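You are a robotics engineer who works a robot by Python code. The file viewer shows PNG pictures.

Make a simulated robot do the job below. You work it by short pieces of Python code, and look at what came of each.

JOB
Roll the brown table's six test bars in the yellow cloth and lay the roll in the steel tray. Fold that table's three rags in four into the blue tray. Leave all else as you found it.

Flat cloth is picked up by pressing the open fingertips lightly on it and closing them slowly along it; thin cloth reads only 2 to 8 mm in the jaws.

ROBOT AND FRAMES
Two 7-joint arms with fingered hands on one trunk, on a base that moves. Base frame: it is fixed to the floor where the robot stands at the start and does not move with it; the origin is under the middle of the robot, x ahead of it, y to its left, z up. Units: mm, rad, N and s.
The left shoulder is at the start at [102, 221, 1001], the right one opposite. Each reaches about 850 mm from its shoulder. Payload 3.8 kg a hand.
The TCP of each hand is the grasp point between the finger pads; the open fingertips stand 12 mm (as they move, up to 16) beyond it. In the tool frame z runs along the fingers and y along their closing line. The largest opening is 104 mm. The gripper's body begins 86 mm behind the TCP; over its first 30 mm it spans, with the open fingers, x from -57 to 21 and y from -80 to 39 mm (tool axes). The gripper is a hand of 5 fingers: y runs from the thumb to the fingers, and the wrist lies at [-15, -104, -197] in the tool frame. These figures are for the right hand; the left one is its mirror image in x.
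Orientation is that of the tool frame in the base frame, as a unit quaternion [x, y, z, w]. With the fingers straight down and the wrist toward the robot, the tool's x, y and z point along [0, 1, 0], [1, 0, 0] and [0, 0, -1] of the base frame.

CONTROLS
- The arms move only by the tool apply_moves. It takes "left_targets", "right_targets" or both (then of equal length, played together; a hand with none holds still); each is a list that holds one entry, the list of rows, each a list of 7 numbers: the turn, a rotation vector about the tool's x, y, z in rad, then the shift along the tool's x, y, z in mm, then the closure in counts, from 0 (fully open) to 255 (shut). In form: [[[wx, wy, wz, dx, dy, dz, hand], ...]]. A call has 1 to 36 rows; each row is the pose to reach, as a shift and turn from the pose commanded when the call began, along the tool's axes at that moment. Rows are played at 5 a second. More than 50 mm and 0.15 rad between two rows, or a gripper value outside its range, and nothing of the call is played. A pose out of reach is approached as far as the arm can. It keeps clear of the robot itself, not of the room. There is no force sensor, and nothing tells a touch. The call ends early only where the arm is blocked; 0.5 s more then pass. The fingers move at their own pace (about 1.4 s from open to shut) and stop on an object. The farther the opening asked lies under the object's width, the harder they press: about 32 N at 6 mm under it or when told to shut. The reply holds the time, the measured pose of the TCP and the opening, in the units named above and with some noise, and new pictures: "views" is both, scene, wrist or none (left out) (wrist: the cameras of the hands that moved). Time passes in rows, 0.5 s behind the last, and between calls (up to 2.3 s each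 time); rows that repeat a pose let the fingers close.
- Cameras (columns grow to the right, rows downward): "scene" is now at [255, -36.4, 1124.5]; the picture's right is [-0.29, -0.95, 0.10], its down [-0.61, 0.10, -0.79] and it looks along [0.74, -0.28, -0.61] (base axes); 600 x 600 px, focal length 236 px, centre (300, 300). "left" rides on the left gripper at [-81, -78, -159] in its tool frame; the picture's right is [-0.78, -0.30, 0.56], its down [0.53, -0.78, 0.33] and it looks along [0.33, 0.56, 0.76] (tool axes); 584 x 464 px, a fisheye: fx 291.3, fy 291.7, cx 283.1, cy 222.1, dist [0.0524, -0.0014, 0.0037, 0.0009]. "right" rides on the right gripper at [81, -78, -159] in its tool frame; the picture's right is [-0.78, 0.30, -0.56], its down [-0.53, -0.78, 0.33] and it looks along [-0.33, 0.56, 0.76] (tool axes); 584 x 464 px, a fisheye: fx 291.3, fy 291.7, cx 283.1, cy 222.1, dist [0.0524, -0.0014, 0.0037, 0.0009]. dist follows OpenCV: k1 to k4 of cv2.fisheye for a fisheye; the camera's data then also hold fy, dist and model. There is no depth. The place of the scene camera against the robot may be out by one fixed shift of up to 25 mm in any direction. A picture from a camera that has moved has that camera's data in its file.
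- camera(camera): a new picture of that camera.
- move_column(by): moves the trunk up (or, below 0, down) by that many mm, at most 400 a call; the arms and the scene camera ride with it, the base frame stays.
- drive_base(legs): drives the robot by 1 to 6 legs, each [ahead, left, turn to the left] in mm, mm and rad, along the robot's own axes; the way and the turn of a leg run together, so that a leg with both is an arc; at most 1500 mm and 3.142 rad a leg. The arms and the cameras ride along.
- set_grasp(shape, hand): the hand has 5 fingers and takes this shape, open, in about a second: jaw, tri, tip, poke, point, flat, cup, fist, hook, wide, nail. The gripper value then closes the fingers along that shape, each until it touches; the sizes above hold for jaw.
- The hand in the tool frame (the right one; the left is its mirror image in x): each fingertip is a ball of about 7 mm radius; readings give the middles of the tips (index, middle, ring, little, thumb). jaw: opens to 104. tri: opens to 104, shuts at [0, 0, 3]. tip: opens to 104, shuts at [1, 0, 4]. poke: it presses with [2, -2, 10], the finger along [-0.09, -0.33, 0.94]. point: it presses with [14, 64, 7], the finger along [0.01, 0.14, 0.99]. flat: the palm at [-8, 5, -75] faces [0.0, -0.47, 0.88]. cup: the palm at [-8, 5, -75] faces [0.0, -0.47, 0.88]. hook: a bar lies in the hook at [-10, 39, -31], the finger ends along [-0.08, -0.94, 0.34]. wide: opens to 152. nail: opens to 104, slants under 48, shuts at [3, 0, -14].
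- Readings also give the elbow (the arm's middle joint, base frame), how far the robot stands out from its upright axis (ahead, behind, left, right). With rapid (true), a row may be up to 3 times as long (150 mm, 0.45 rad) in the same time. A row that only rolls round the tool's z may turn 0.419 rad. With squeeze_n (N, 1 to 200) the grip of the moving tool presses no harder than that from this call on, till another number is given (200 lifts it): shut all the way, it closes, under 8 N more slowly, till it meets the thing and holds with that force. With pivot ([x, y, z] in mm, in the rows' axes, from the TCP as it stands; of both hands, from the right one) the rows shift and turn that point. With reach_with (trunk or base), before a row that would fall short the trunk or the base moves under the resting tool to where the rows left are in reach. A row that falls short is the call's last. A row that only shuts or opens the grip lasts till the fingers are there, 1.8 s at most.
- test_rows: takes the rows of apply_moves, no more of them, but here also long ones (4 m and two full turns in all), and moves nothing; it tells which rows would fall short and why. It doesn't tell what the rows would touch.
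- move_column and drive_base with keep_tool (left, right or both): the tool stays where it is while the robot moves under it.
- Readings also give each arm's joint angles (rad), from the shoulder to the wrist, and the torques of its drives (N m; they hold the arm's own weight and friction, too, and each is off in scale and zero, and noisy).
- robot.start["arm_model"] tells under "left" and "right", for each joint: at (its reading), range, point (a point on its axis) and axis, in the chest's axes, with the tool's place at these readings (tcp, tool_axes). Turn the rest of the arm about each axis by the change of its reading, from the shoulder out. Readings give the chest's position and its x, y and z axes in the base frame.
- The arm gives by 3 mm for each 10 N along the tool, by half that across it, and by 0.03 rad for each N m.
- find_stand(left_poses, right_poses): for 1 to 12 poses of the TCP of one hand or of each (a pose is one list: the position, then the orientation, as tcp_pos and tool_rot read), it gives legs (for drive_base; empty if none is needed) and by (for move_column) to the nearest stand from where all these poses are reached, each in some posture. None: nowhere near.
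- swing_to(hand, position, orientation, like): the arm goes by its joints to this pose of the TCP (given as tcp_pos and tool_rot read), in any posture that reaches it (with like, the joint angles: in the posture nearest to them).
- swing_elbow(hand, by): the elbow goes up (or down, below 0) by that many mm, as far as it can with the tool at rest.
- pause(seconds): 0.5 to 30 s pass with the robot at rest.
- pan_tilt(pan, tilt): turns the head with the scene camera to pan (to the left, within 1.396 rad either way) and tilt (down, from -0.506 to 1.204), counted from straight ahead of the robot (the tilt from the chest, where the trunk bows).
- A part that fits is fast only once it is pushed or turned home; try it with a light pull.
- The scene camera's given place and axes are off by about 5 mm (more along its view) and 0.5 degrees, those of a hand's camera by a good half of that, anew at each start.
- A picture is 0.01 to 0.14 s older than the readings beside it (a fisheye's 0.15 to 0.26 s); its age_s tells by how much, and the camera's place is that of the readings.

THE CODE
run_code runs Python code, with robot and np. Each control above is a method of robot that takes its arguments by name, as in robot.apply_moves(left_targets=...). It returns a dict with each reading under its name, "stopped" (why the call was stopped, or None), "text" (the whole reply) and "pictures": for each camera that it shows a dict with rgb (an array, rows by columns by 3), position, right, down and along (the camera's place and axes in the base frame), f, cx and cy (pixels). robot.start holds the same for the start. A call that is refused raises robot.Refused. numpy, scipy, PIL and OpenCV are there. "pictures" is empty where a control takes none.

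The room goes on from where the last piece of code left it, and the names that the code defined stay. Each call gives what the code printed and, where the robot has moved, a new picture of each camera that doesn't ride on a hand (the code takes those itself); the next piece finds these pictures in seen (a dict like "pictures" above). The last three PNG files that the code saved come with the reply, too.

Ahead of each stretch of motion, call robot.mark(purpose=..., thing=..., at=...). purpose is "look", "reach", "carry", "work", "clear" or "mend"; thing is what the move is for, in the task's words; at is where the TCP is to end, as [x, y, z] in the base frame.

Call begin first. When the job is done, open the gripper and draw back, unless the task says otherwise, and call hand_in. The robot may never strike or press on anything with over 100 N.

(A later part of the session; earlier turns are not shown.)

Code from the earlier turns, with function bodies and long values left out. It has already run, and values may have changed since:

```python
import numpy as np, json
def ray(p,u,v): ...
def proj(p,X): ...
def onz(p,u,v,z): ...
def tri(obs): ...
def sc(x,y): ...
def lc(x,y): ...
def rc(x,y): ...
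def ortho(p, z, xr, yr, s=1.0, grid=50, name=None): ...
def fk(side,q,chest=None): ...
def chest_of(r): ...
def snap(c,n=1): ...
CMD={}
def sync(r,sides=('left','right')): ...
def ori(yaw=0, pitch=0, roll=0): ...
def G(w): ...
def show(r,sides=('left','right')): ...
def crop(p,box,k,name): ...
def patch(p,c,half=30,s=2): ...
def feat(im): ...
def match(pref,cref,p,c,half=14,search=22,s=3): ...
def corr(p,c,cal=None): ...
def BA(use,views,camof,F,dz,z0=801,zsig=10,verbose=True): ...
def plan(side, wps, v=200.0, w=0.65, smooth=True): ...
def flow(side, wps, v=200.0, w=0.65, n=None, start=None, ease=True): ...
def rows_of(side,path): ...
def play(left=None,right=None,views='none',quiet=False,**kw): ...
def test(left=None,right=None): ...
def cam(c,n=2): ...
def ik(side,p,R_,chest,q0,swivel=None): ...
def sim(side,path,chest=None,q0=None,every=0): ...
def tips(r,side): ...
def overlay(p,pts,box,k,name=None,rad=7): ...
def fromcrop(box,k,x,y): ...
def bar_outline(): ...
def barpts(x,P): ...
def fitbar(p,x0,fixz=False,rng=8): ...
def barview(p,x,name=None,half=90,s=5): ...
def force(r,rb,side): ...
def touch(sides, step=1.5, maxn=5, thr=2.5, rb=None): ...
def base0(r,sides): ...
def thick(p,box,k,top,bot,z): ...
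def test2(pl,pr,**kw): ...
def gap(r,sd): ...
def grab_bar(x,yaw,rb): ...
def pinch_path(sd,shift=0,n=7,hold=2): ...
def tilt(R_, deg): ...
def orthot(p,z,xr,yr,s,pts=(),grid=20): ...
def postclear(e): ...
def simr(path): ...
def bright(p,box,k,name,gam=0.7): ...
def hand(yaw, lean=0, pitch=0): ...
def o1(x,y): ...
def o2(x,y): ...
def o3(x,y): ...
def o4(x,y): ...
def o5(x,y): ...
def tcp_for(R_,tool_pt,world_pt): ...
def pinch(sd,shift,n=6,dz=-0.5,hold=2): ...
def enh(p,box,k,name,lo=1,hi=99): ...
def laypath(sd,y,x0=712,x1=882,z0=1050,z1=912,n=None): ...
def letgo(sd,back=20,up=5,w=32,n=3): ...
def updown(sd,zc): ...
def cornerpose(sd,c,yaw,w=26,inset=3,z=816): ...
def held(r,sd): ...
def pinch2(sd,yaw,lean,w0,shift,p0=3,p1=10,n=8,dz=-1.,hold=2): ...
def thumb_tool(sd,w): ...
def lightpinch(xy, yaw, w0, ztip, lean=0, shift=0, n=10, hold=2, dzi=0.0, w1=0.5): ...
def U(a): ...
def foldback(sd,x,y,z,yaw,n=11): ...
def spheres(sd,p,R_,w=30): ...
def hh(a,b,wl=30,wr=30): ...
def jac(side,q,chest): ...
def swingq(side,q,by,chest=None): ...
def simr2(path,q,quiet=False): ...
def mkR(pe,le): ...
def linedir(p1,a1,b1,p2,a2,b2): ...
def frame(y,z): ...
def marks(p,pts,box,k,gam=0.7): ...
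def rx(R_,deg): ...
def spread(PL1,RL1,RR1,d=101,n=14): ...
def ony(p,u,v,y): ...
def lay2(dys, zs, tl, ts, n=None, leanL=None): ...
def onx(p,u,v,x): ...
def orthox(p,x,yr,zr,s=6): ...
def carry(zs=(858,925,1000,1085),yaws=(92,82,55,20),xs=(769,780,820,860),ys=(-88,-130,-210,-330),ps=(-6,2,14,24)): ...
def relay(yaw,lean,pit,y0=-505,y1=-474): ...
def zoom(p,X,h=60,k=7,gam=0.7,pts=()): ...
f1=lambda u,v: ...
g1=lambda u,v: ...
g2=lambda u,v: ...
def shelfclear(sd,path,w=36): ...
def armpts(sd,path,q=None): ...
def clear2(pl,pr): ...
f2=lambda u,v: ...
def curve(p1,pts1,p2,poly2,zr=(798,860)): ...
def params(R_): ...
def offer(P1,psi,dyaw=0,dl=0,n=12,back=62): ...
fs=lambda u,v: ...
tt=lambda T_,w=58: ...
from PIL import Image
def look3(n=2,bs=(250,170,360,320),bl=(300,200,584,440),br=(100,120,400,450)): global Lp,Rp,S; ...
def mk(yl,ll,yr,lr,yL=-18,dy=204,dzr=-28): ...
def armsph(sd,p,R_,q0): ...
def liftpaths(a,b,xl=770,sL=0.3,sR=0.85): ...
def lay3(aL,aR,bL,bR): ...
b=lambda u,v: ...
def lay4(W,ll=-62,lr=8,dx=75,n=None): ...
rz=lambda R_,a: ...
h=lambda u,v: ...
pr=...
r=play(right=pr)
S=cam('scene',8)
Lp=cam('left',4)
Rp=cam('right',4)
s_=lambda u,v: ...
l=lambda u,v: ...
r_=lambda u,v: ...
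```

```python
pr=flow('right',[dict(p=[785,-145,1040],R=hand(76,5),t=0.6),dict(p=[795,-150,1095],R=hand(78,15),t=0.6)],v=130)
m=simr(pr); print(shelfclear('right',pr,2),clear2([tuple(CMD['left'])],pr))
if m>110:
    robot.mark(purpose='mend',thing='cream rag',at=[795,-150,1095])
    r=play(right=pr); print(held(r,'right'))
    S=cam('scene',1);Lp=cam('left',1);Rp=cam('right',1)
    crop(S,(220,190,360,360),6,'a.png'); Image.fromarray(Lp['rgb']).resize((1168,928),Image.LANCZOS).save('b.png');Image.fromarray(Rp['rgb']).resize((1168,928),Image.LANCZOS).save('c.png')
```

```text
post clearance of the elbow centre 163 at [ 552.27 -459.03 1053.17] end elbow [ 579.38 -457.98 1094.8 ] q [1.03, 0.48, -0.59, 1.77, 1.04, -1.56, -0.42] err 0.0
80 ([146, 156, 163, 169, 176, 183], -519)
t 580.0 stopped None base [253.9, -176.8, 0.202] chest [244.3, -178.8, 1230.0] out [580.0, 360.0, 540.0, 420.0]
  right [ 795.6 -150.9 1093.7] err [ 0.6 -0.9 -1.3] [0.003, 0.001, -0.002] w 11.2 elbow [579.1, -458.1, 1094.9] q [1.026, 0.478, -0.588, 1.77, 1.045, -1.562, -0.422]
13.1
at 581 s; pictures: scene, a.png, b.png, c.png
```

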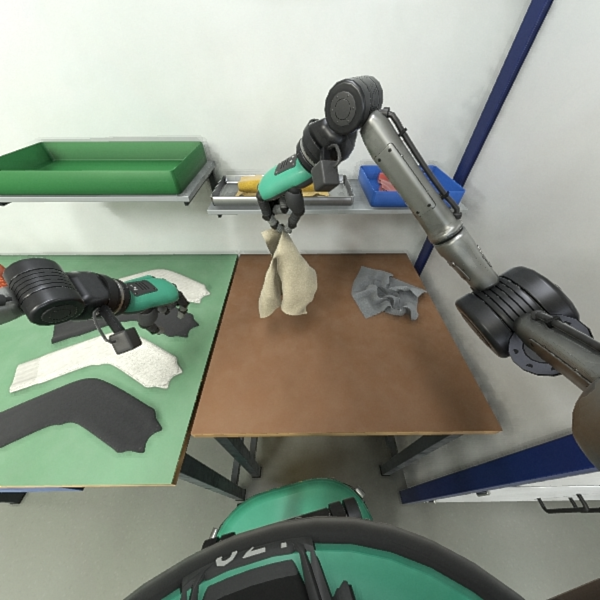

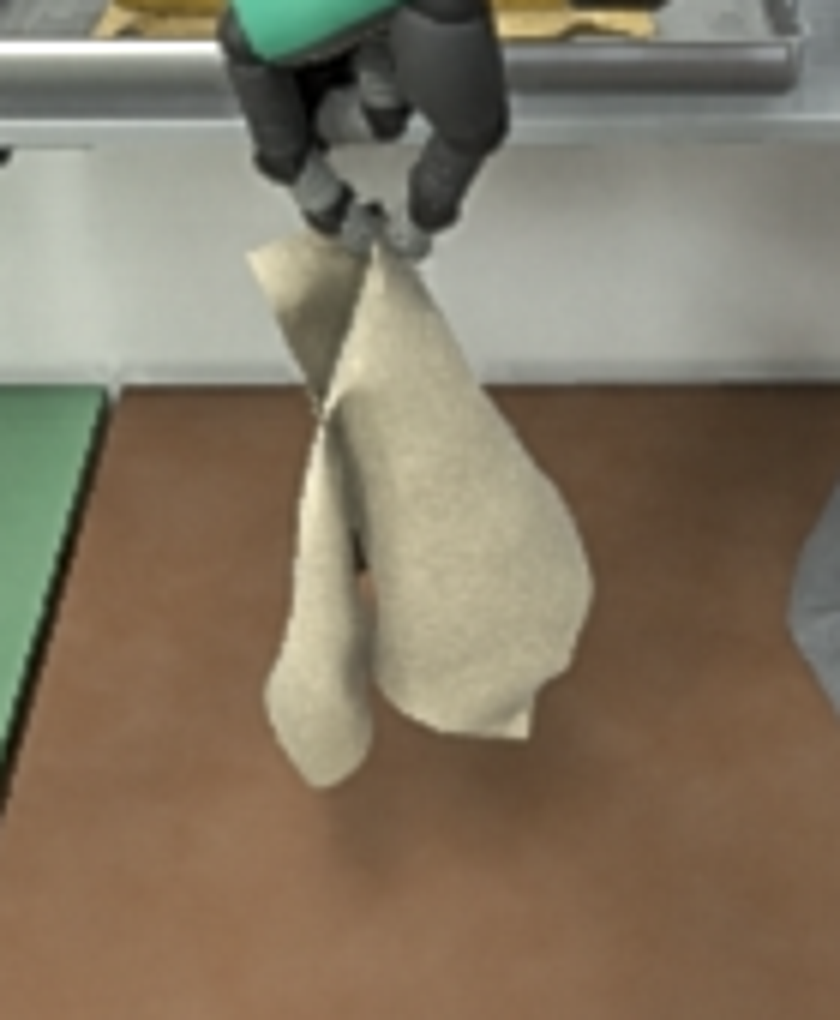

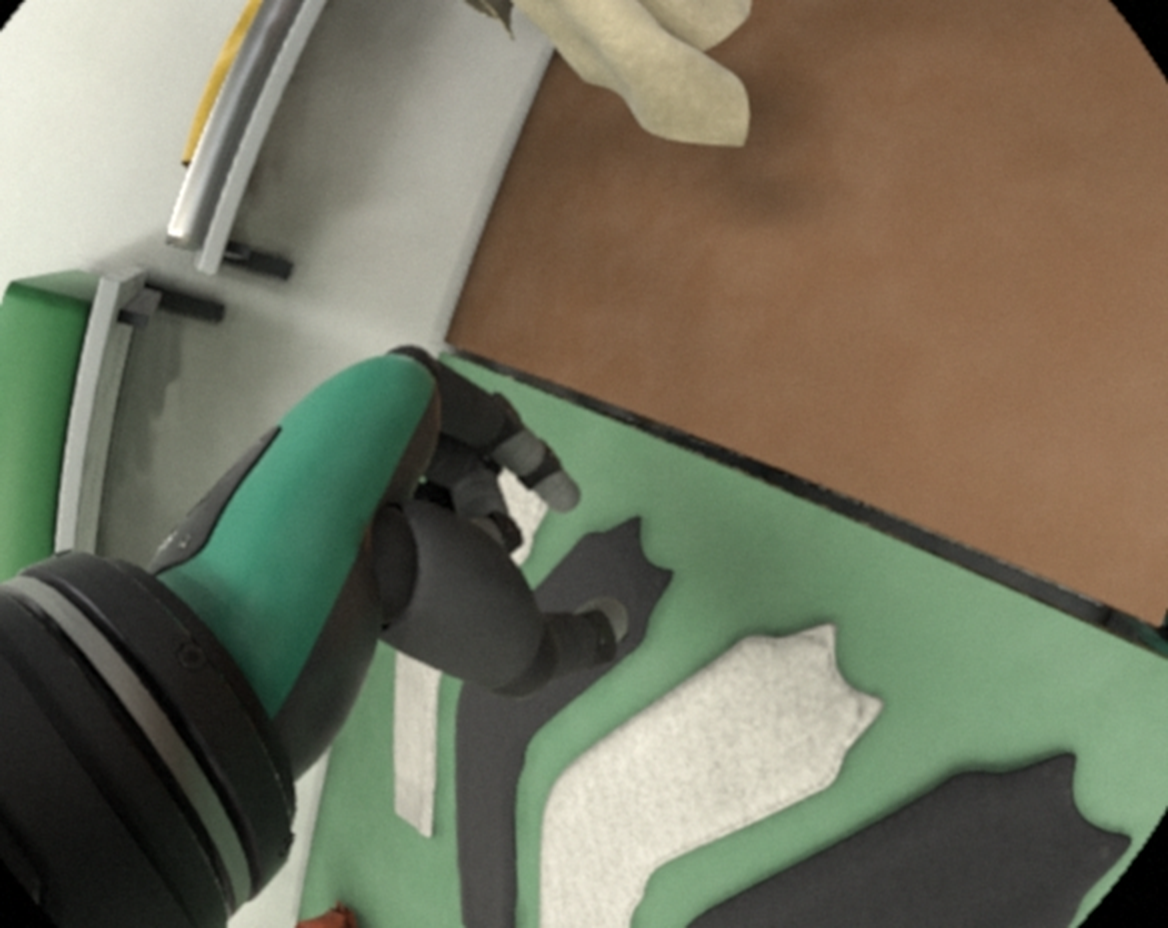

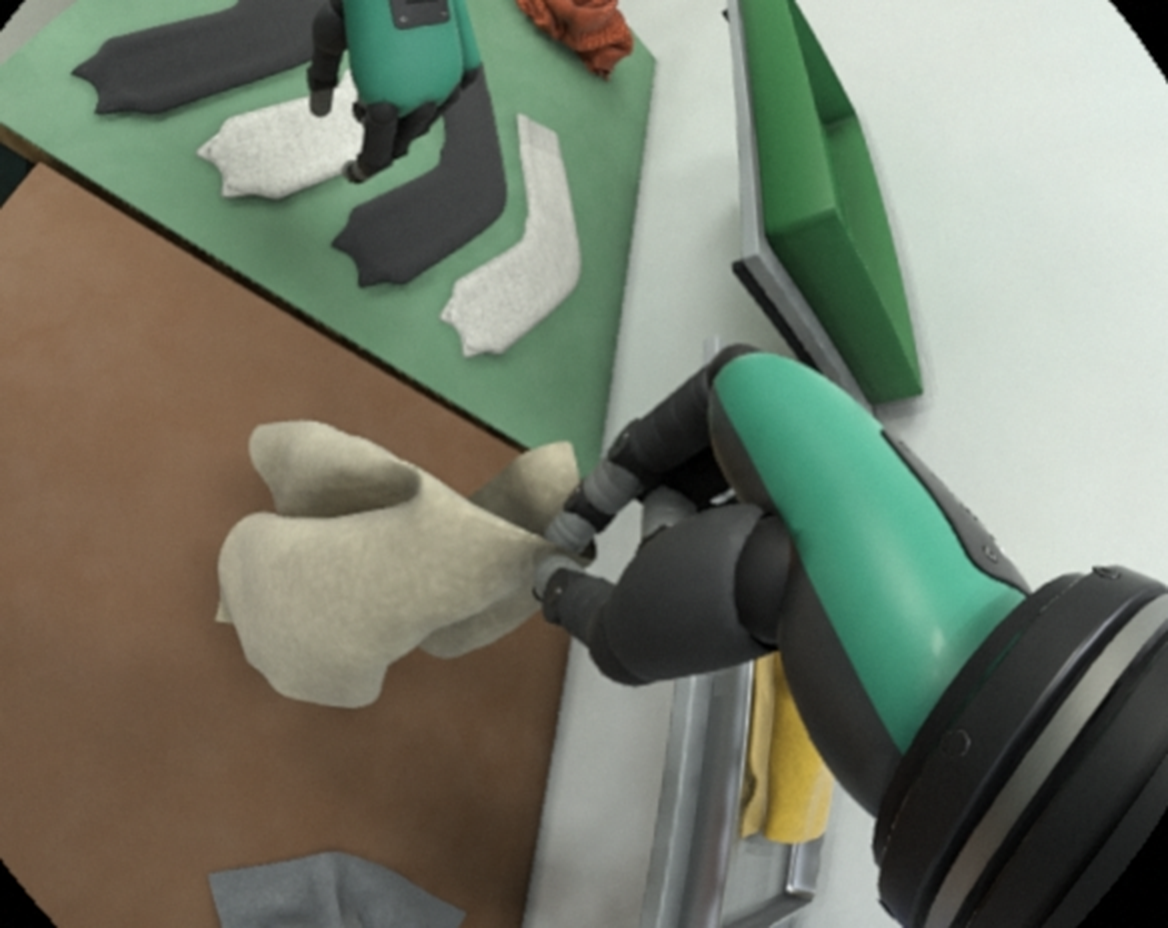

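```python
cam('scene',1); S=cam('scene',8);Lp=cam('left',4);Rp=cam('right',4)
enh(S,(245,220,330,330),10,'a.png',0.5,99.7); enh(Lp,(220,0,400,100),7,'b.png',0.5,99.7); enh(Rp,(95,195,310,370),6,'c.png',0.5,99.7)
print(Lp['position'],Rp['position'])
```

```text
[ 555.24   38.22 1076.97] [ 663.33 -199.16 1227.01]
at 583 s; pictures: a.png, b.png, c.png
```

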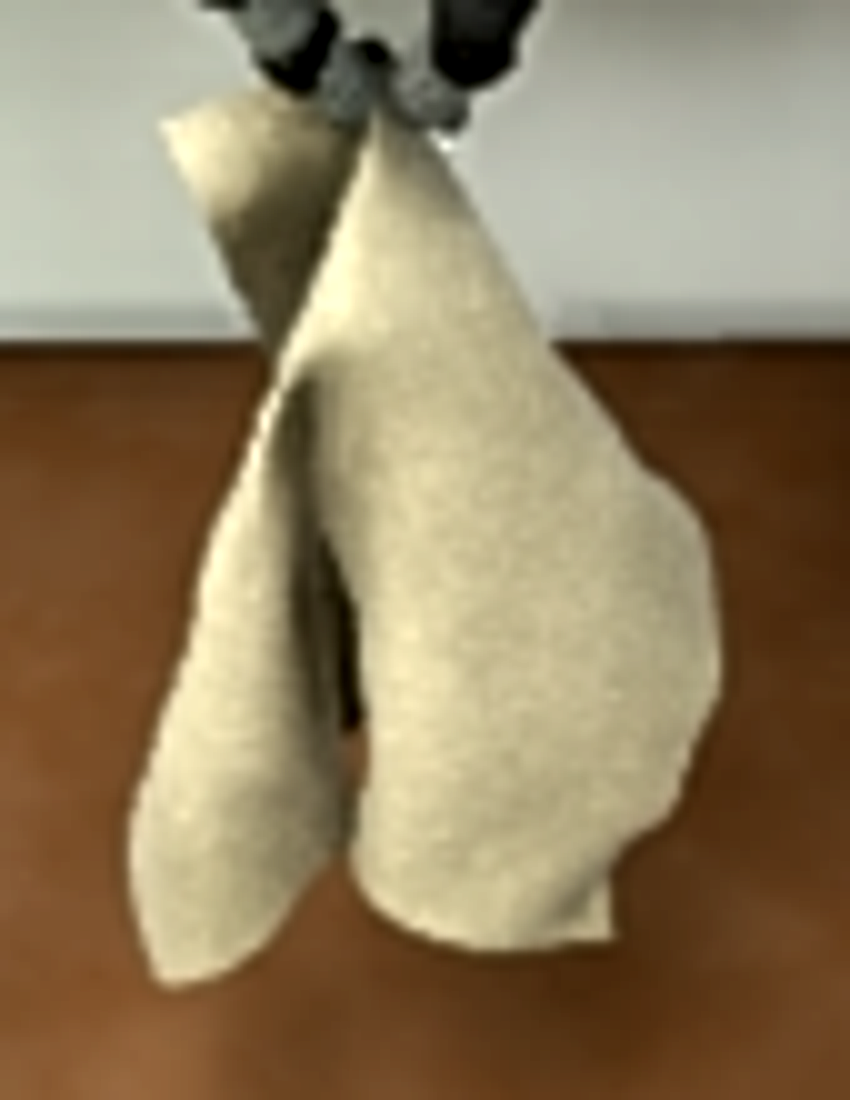

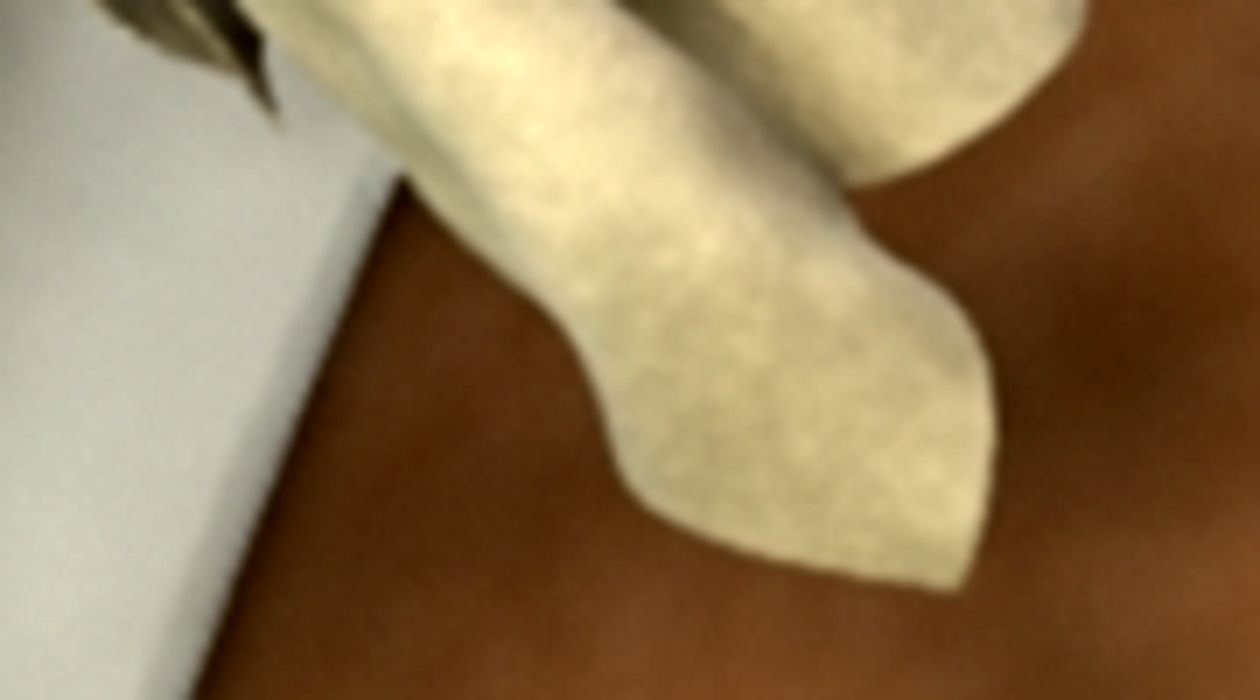

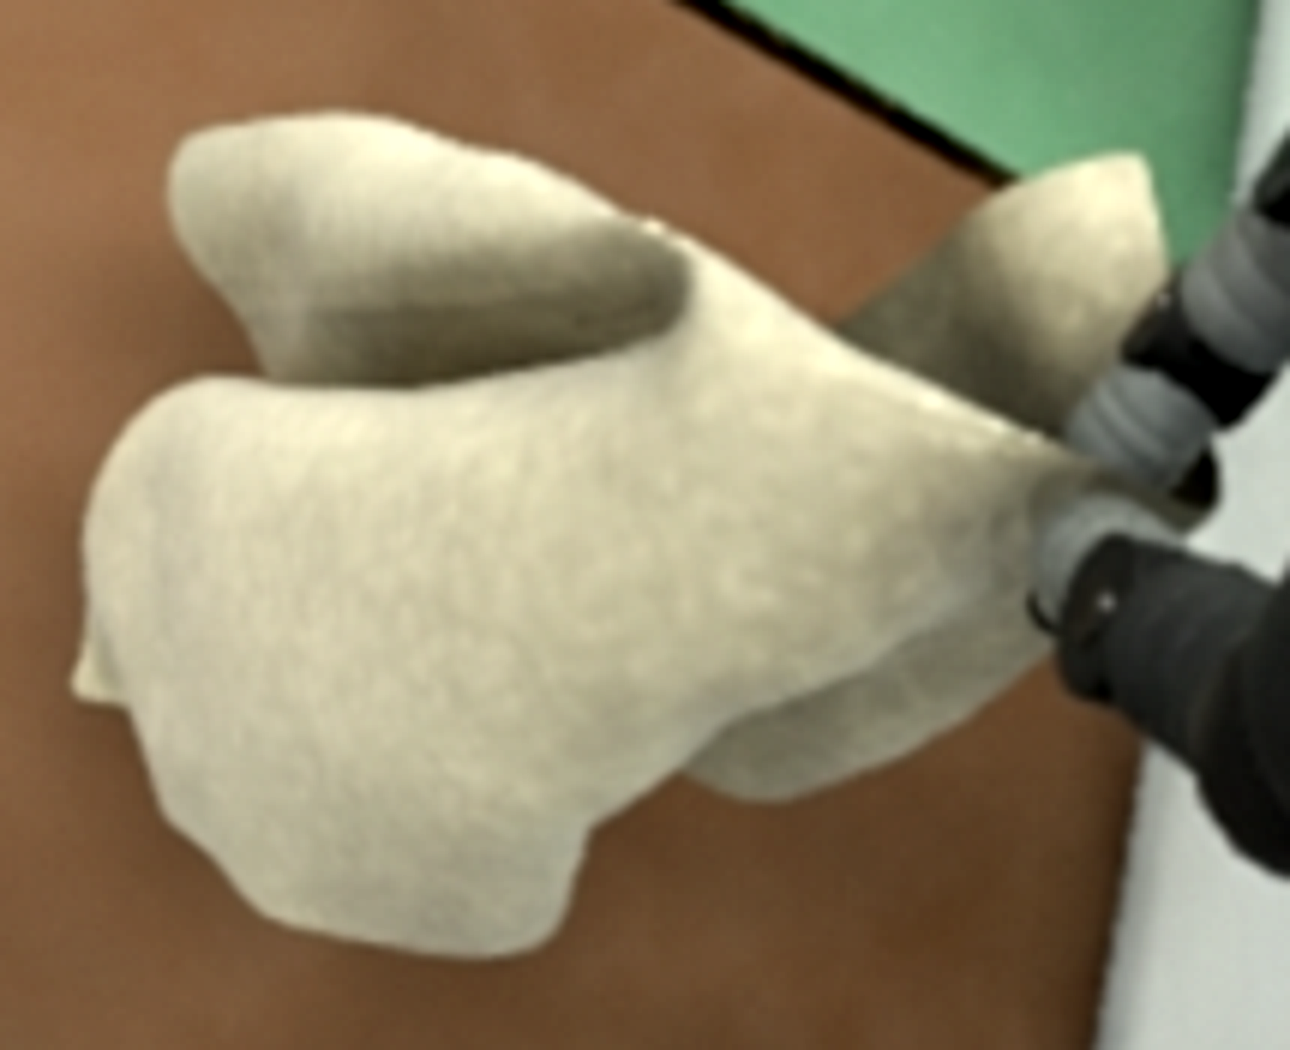

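```python
s_=lambda u,v:(245+u/10-0.5,220+v/10-0.5); l=lambda u,v:(220+u/7-0.5,v/7-0.5); r_=lambda u,v:(95+u/6-0.5,195+v/6-0.5)
print('corner L',tri([(S,*s_(165,988)),(Lp,*l(960,592))]))
print('corner R',tri([(S,*s_(615,938)),(Rp,*r_(74,692))]))
print("M'",tri([(S,*s_(162,122)),(Rp,*r_(1138,155))]))
pS=[s_(*a) for a in [(165,988),(140,930),(130,850),(150,760),(190,640),(210,530),(270,390)]]
print('side',curve(Lp,[l(*a) for a in [(800,570),(680,525),(620,470),(590,380),(540,300),(430,210)]],S,pS,zr=(840,1050)))
pS=[s_(*a) for a in [(165,988),(210,980),(260,945),(300,885),(340,840),(345,735)]]
print('bottom',curve(Lp,[l(*a) for a in [(985,510),(997,430),(985,350),(945,290)]],S,pS,zr=(840,1050)))
print([np.round(onz(Lp,*l(280,125),z)) for z in (920,950,980)])
```

```text
corner L (array([754.  , -86.97, 873.55]), [0.1, 0.1])
corner R (array([ 746.34, -196.83,  900.53]), [1.5, 1.5])
M' (array([ 792.87, -107.31, 1091.32]), [0.5, 0.5])
side [[767.21 -80.75 892.25]
 [778.72 -81.24 906.25]
 [781.22 -84.15 917.5 ]
 [772.84 -88.24 933.  ]
 [770.27 -92.18 946.25]
 [778.67 -98.77 961.5 ]]
bottom [[ 739.52  -90.55  888.75]
 [ 728.13  -93.24  902.75]
 [ 732.9  -105.2   904.5 ]
 [ 742.1  -115.42  906.  ]]
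[array([ 938., -193.,  920.]), array([ 864., -149.,  950.]), array([ 791., -104.,  980.])]
at 583 s; pictures: none, as the robot has not moved
```

```python
pl=flow('left',[dict(p=[745,40,975],R=hand(-18,28)),dict(p=[785,-30,985],R=hand(-5,68),g=G(40))],v=150)
sim('left',pl); c=clear2(pl,[tuple(CMD['right'])]); print(len(pl),c,shelfclear('left',pl,40))
t=robot.test_rows(left_targets=[rows_of('left',pl)])['text']; print(t[:60])
if 'fall short' not in t and min(c[0])>15:
    robot.mark(purpose='reach',thing='cream rag',at=[795,-115,985])
    L0=Lp; r=play(left=pl)
    S=cam('scene',4);Lp=cam('left',4);Rp=cam('right',3)
    Image.fromarray(Lp['rgb']).resize((1168,928),Image.LANCZOS).save('b.png'); print(Lp['position'])
```

```text
left end elbow [ 385.12  260.71 1091.05] wrist [ 697.4   166.85 1044.99] q [0.94, 0.76, -1.09, 1.43, 2.28, -0.62, 0.02] worst 0.0 min-y elbow [ 385.12  260.71 1091.05]
12 ([176, 172, 169, 169, 170, 169, 166, 163, 157, 150, 143, 135], -518) 78
every row is in reach
left fingertips at the last pose, as n
t 585.5 stopped None base [253.9, -176.7, 0.202] chest [244.5, -178.7, 1229.7] out [620.0, 360.0, 480.0, 420.0]
  left [785.8 -29.3 984.5] err [ 0.8  0.7 -0.5] [0.003, 0.002, 0.003] w 39.0 elbow [384.9, 259.1, 1086.9] q [0.925, 0.747, -1.059, 1.422, 2.251, -0.641, 0.031]
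[ 715.41   95.03 1119.41]
at 586 s; pictures: scene, b.png
```

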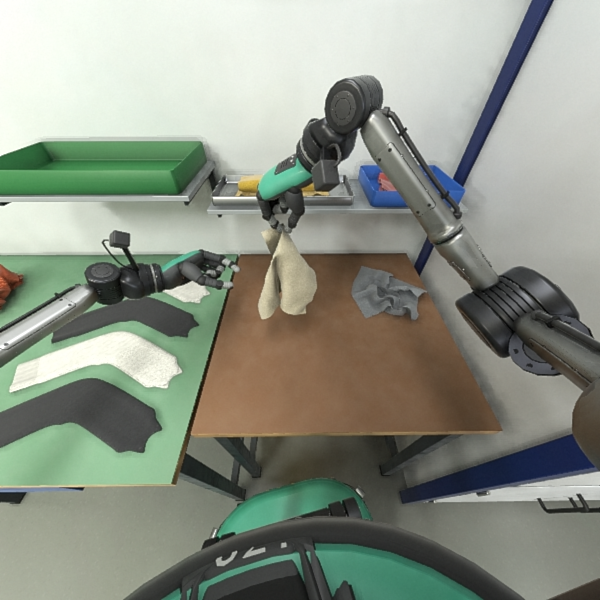

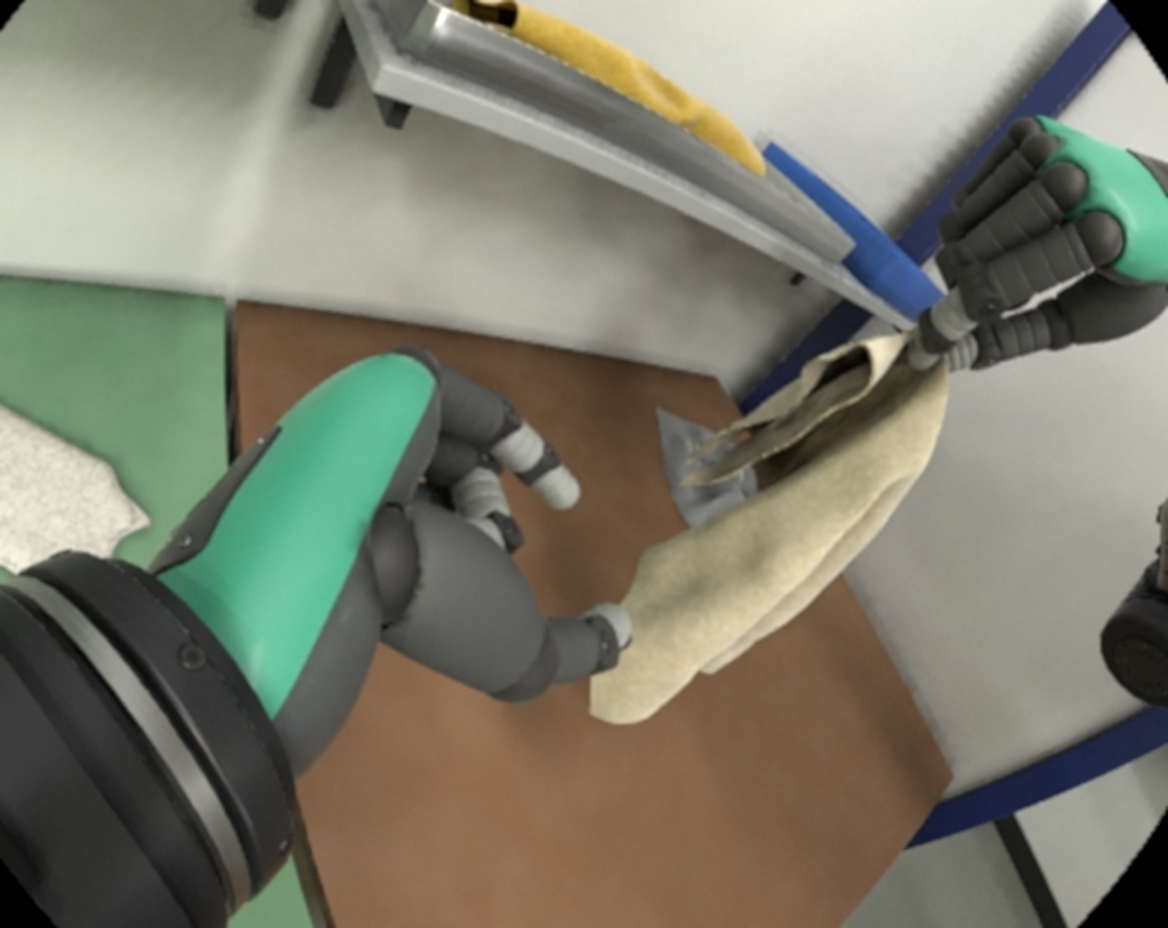

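```python
Lp=cam('left',8)
enh(Lp,(325,155,485,285),8,'b.png',0.5,99.7); enh(L0,(225,0,275,30),20,'a.png',0.5,99.7)
```

```text
at 586 s; pictures: b.png, a.png
```

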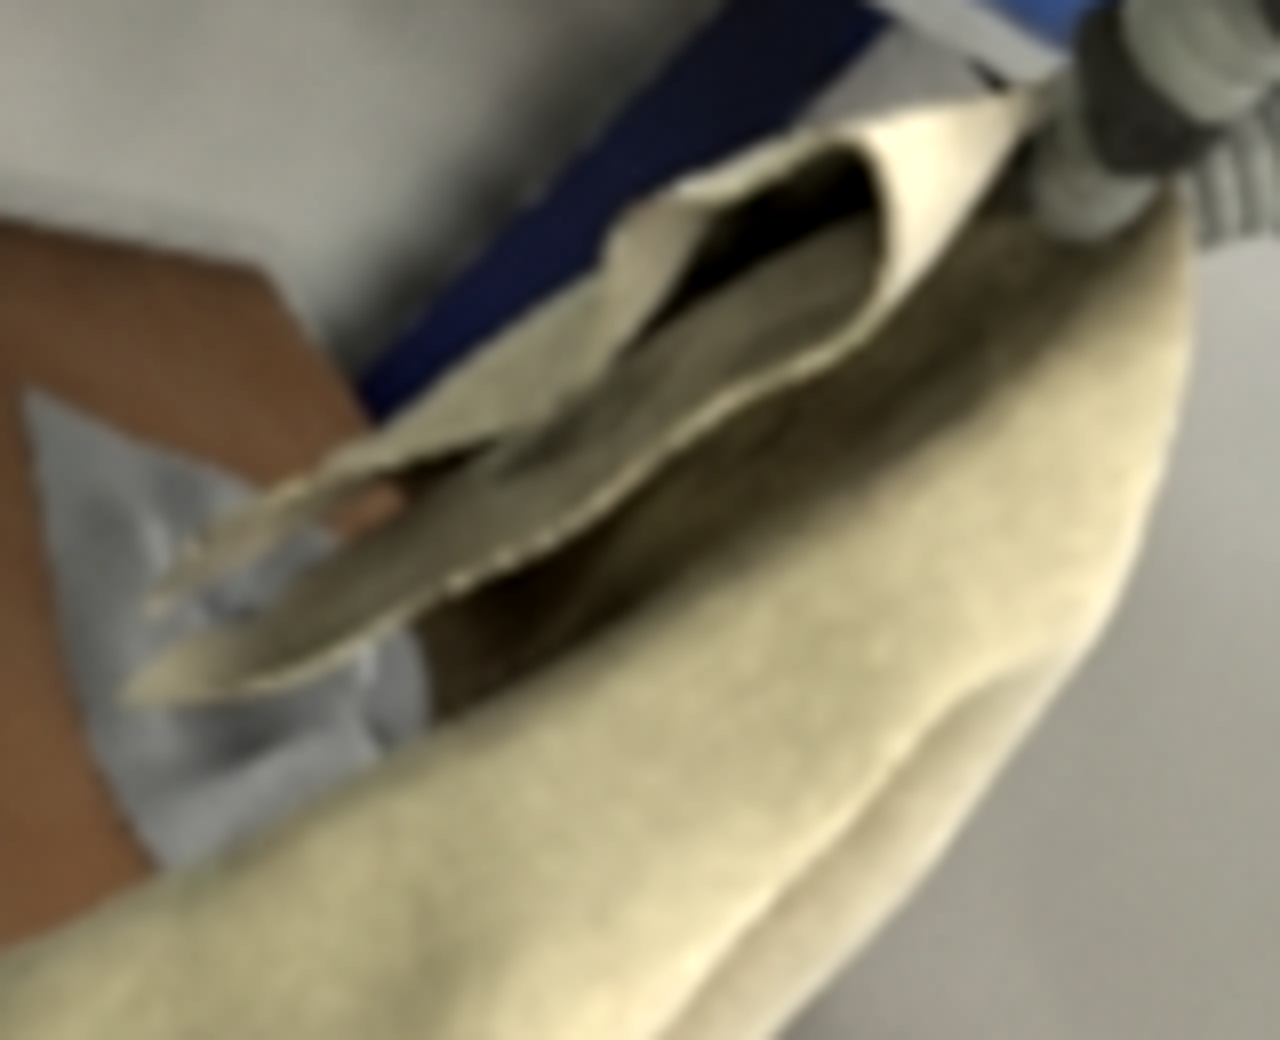

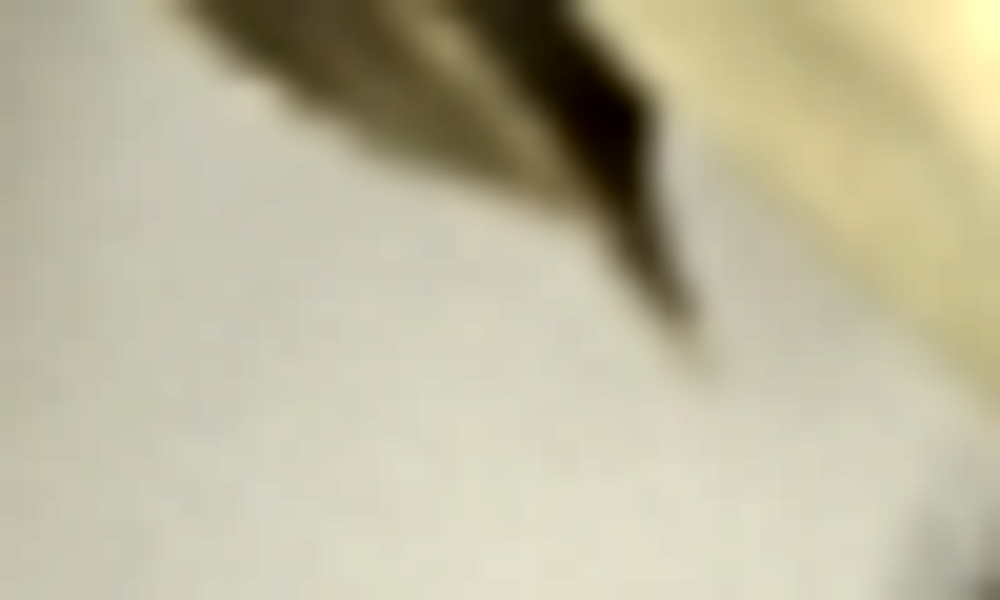

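```python
l=lambda u,v:(325+u/8-0.5,155+v/8-0.5); l0=lambda u,v:(225+u/20-0.5,v/20-0.5)
print('near corner',tri([(Lp,*l(120,700)),(L0,*l0(715,375))]))
print('far corner',tri([(Lp,*l(143,612)),(L0,*l0(640,235))]))
print("M'",tri([(Lp,*l(860,140)),(S,*s_(162,122))]))
pS=[s_(*a) for a in [(162,122),(210,220),(245,300),(280,370),(320,450),(350,520)]]
print('near edge',curve(Lp,[l(*a) for a in [(885,270),(840,350),(700,425),(600,505)]],S,pS,zr=(960,1110)))
pL=[l0(*a) for a in [(300,-150),(430,0),(520,120),(600,240),(715,375)]]
print('near edge low',curve(Lp,[l(*a) for a in [(460,585),(350,650),(250,690)]],L0,pL,zr=(940,1080)))
print('lobe edge',[np.round(onz(Lp,*l(300,800),z)) for z in (940,960,980)])
```

```text
near corner (array([ 819.36, -121.91,  968.9 ]), [1.8, 1.8])
far corner (array([ 831.66, -133.9 ,  970.75]), [1.6, 1.6])
M' (array([ 799.94, -106.39, 1084.27]), [1.9, 1.9])
near edge [[ 790.79 -112.89 1075.5 ]
 [ 789.46 -116.63 1066.5 ]
 [ 794.49 -119.04 1050.  ]
 [ 797.07 -123.29 1034.75]]
near edge low [[ 803.42 -129.16 1013.5 ]
 [ 803.92 -122.52 1001.  ]
 [ 807.83 -120.72  988.25]]
lobe edge [array([ 821., -196.,  940.]), array([ 810., -164.,  960.]), array([ 798., -131.,  980.])]
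at 586 s; pictures: none, as the robot has not moved
```

```python
print('side edge',curve(Lp,[l(*a) for a in [(200,642),(300,590),(380,540)]],L0,[l0(*a) for a in [(715,375),(665,230),(655,110),(580,0)]],zr=(930,1030)))
pl=flow('left',[dict(p=[795,-72,987],R=hand(24,68),g=G(22))],v=100)
sim('left',pl); c=clear2(pl,[tuple(CMD['right'])]); print(len(pl),c)
t=robot.test_rows(left_targets=[rows_of('left',pl)])['text']; print(t[:60])
if 'fall short' not in t and min(c[0])>15:
    L1=Lp; r=play(left=pl)
    S=cam('scene',4);Lp=cam('left',6); T=tips(r,'left')[[0,4]]; print(T,Lp['position'])
    Image.fromarray(marks(Lp,T,(240,120,500,360),5)).save('b.png')
```

```text
side edge [[ 823.55 -135.64  976.5 ]
 [ 822.3  -142.25  988.75]
 [ 822.4  -148.21  998.75]]
left end elbow [ 441.36  258.61 1234.44] wrist [ 622.92   57.69 1047.02] q [1.74, 0.69, -2.24, 1.84, 2.57, 0.52, 0.46] worst 0.2 min-y elbow [ 441.36  258.61 1234.44]
4 ([130, 124, 115, 107], -517)
every row is in reach
left fingertips at the last pose, as n
t 587.7 stopped None base [253.9, -176.8, 0.202] chest [244.5, -178.7, 1229.2] out [590.0, 360.0, 470.0, 420.0]
  left [795.  -72.1 987.3] err [ 0.  -0.1  0.3] [0.001, 0.004, -0.001] w 22.6 elbow [440.1, 259.8, 1233.0] q [1.738, 0.696, -2.229, 1.841, 2.583, 0.51, 0.44]
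[[813.42 -68.01 985.86]
 [778.34 -82.89 986.16]] [ 673.87    2.32 1122.22]
at 588 s; pictures: scene, b.png
```

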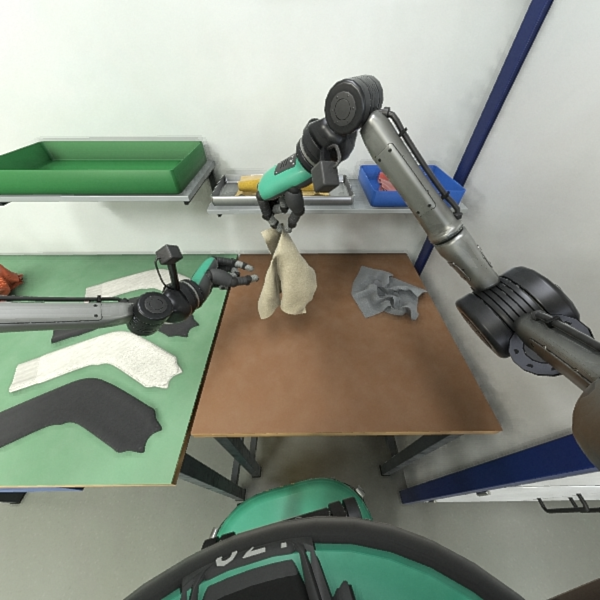

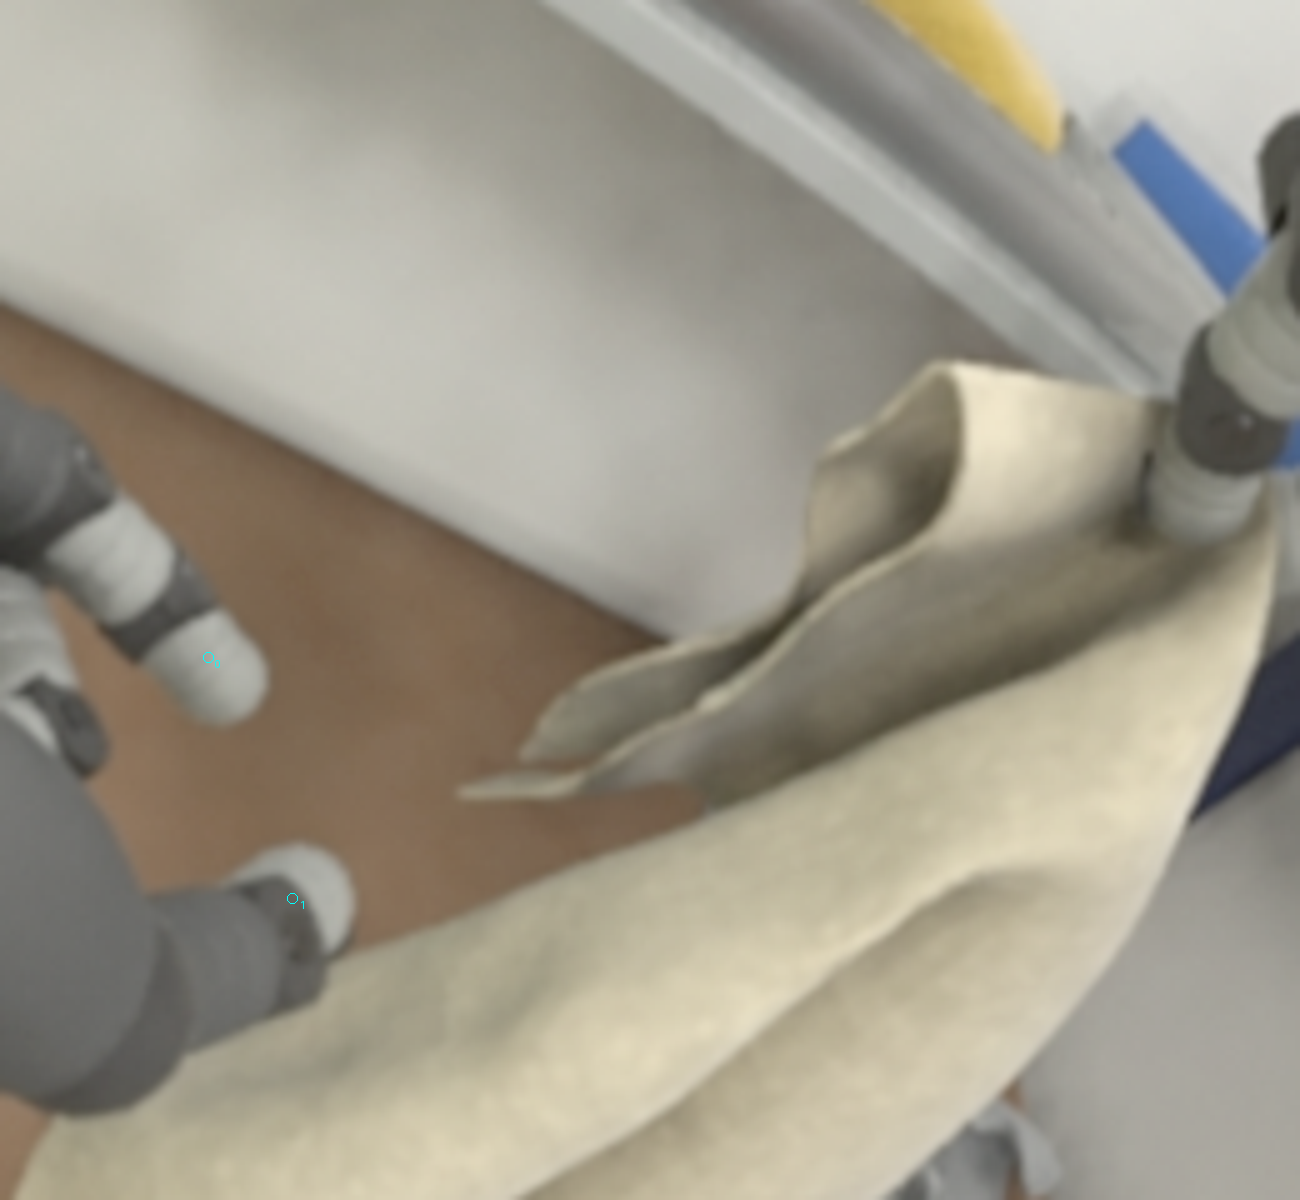

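```python
l2=lambda u,v:(240+u/5-0.5,120+v/5-0.5)
print('near corner',tri([(Lp,*l2(457,795)),(L1,*l(120,700)),(L0,*l0(715,375))]))
print('far corner',tri([(Lp,*l2(520,757)),(L1,*l(143,612))]))
pN=[l(*a) for a in [(120,700),(250,690),(350,650),(460,585),(600,505),(700,425),(840,350),(885,270)]]
print('near edge',curve(Lp,[l2(*a) for a in [(520,775),(580,772),(640,740),(700,706),(750,668),(800,615)]],L1,pN,zr=(950,1075)))
pF=[l(*a) for a in [(143,612),(175,555),(230,515),(330,468),(480,440),(560,400),(640,330),(700,215)]]
print('far edge',curve(Lp,[l2(*a) for a in [(545,712),(590,675),(680,645),(760,620),(800,580)]],L1,pF,zr=(950,1075)))
pSd=[l(*a) for a in [(120,700),(200,642),(300,590),(420,520),(500,460)]]
print('side edge',curve(Lp,[l2(*a) for a in [(540,799),(620,790),(695,783)]],L1,pSd,zr=(930,1030)))
pLb=[l(*a) for a in [(0,950),(160,875),(430,730),(700,590),(900,450)]]
print('lobe',curve(Lp,[l2(*a) for a in [(450,920),(600,855),(750,795),(900,725)]],L1,pLb,zr=(920,1075)))
```

```text
near corner (array([ 821.48, -123.94,  968.68]), [2.2, 1.6, 2.8])
far corner (array([ 833.44, -137.05,  972.07]), [1.5, 1.5])
near edge [[ 801.82 -111.77 1000.25]
 [ 802.01 -118.84 1005.25]
 [ 799.68 -119.08 1017.25]
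 [ 796.72 -118.32 1029.25]
 [ 794.15 -116.19 1040.  ]
 [ 792.11 -112.7  1051.5 ]]
far edge [[ 831.24 -130.74  987.75]
 [ 825.39 -126.09 1003.5 ]
 [ 813.79 -123.13 1024.5 ]
 [ 809.56 -125.49 1037.25]
 [ 808.32 -123.52 1046.5 ]]
side edge [[ 825.56 -140.18  974.25]
 [ 826.82 -151.67  982.5 ]
 [ 829.77 -164.93  988.5 ]]
lobe [[ 797.57 -122.44  969.5 ]
 [ 791.4  -123.89 1002.  ]
 [ 786.06 -126.24 1028.  ]
 [ 783.33 -129.64 1050.25]]
at 588 s; pictures: none, as the robot has not moved
```

```python
pl=flow('left',[dict(p=[803,-103,994],R=hand(19,68),g=G(11),t=0.6),dict(p=[811,-134,992],t=0.6)],v=80)
sim('left',pl); c=clear2(pl,[tuple(CMD['right'])]); print(len(pl),c)
r=play(left=pl)
Lp=cam('left',4); T=tips(r,'left')[[0,4]]; print(T,Lp['position'])
Image.fromarray(marks(Lp,T,(220,170,420,360),6)).save('b.png')
```

```text
left end elbow [ 473.74  222.41 1231.03] wrist [ 650.75   10.12 1052.  ] q [1.72, 0.53, -2.18, 1.73, 2.61, 0.47, 0.46] worst 0.2 min-y elbow [ 473.74  222.41 1231.03]
6 ([99, 92, 85, 81, 76, 73], -517)
t 590.6 stopped None base [253.9, -176.8, 0.202] chest [244.1, -178.7, 1230.5] out [590.0, 360.0, 420.0, 420.0]
  left [ 811.9 -133.2  992.2] err [0.9 0.8 0.2] [-0.001, 0.003, -0.002] w 11.6 elbow [474.0, 221.0, 1234.0] q [1.721, 0.524, -2.192, 1.723, 2.611, 0.468, 0.466]
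[[ 823.96 -133.19  991.77]
 [ 799.94 -139.62  992.2 ]] [ 697.43  -48.43 1127.43]
at 591 s; pictures: scene, b.png
```

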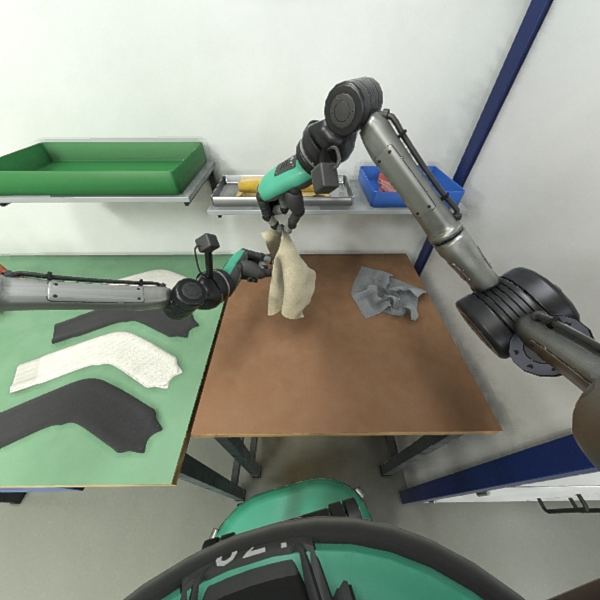

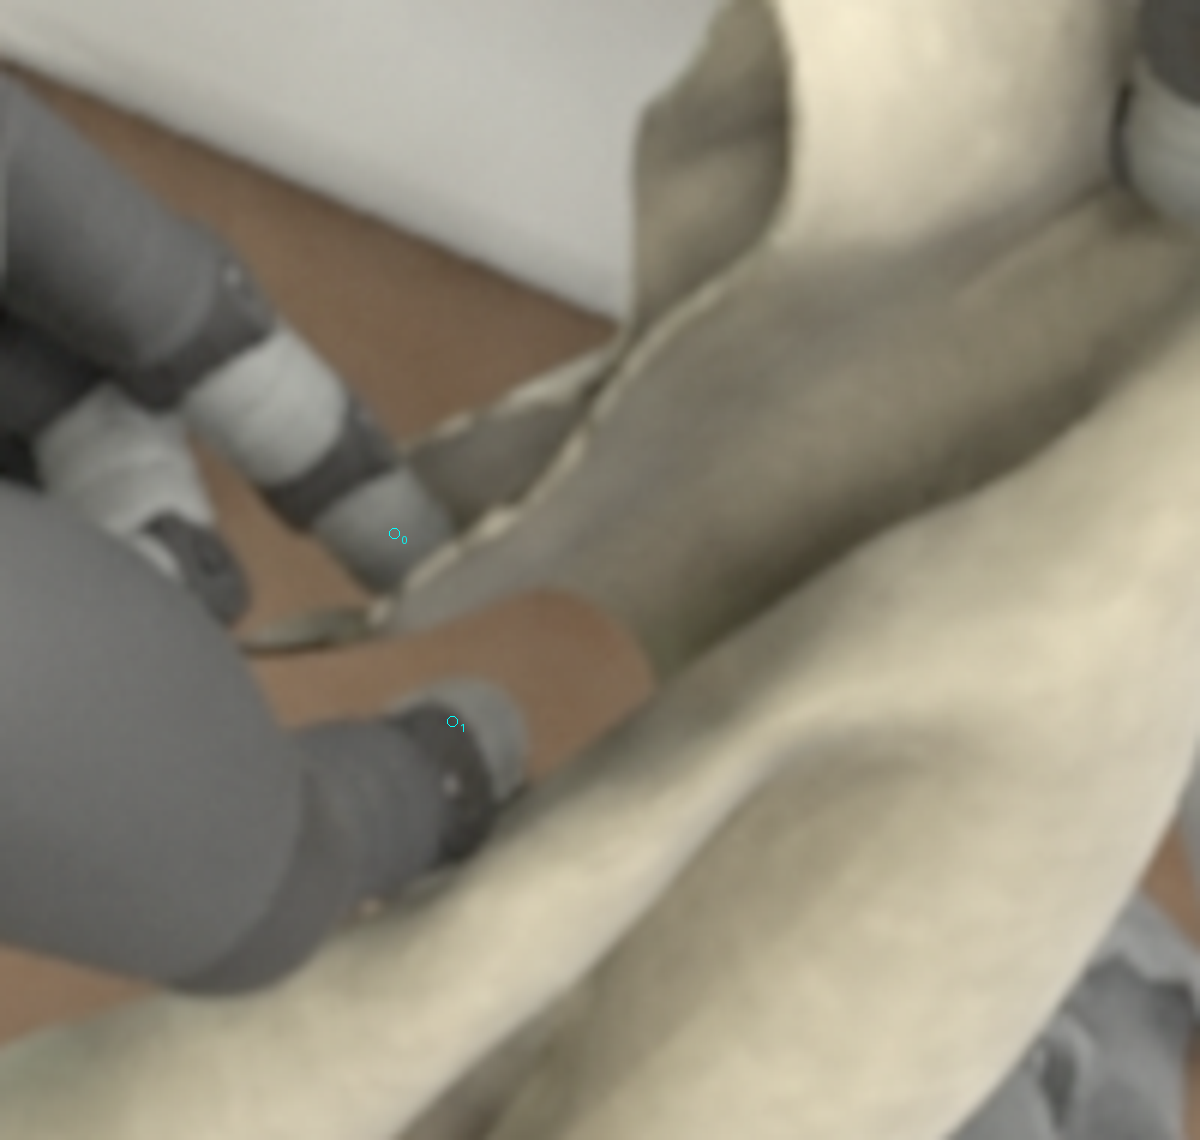

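```python
p,R_,g=CMD['left']
pl=plan('left',[dict(p=p+[3,-3,-1],g=G(0.5),n=3,hold=2)])
r=play(left=pl,squeeze_n=14); print(held(r,'left'),r['left_fingertips'])
Lp=cam('left',4); T=tips(r,'left')[[0,4]]; print(T,Lp['position'])
Image.fromarray(marks(Lp,T,(220,170,420,360),6)).save('b.png')
```

```text
t 592.3 stopped None base [253.9, -176.8, 0.202] chest [244.2, -178.8, 1230.5] out [590.0, 360.0, 420.0, 420.0]
  left [ 814.8 -135.6  991. ] err [0.8 1.4 0. ] [-0.001, 0.003, -0.002] w 9.1 elbow [476.0, 218.0, 1232.0] q [1.716, 0.511, -2.187, 1.709, 2.613, 0.466, 0.468]
14.2 [[-3.9, 6.8, 3.2], [9.3, -2.7, -57.1], [25.3, -5.9, -63.6], [35.5, -6.7, -70.3], [-1.6, -7.4, 1.3]]
[[ 822.68 -137.57  993.39]
 [ 808.4  -139.73  992.  ]] [ 700.23  -51.13 1126.53]
at 593 s; pictures: scene, b.png
```

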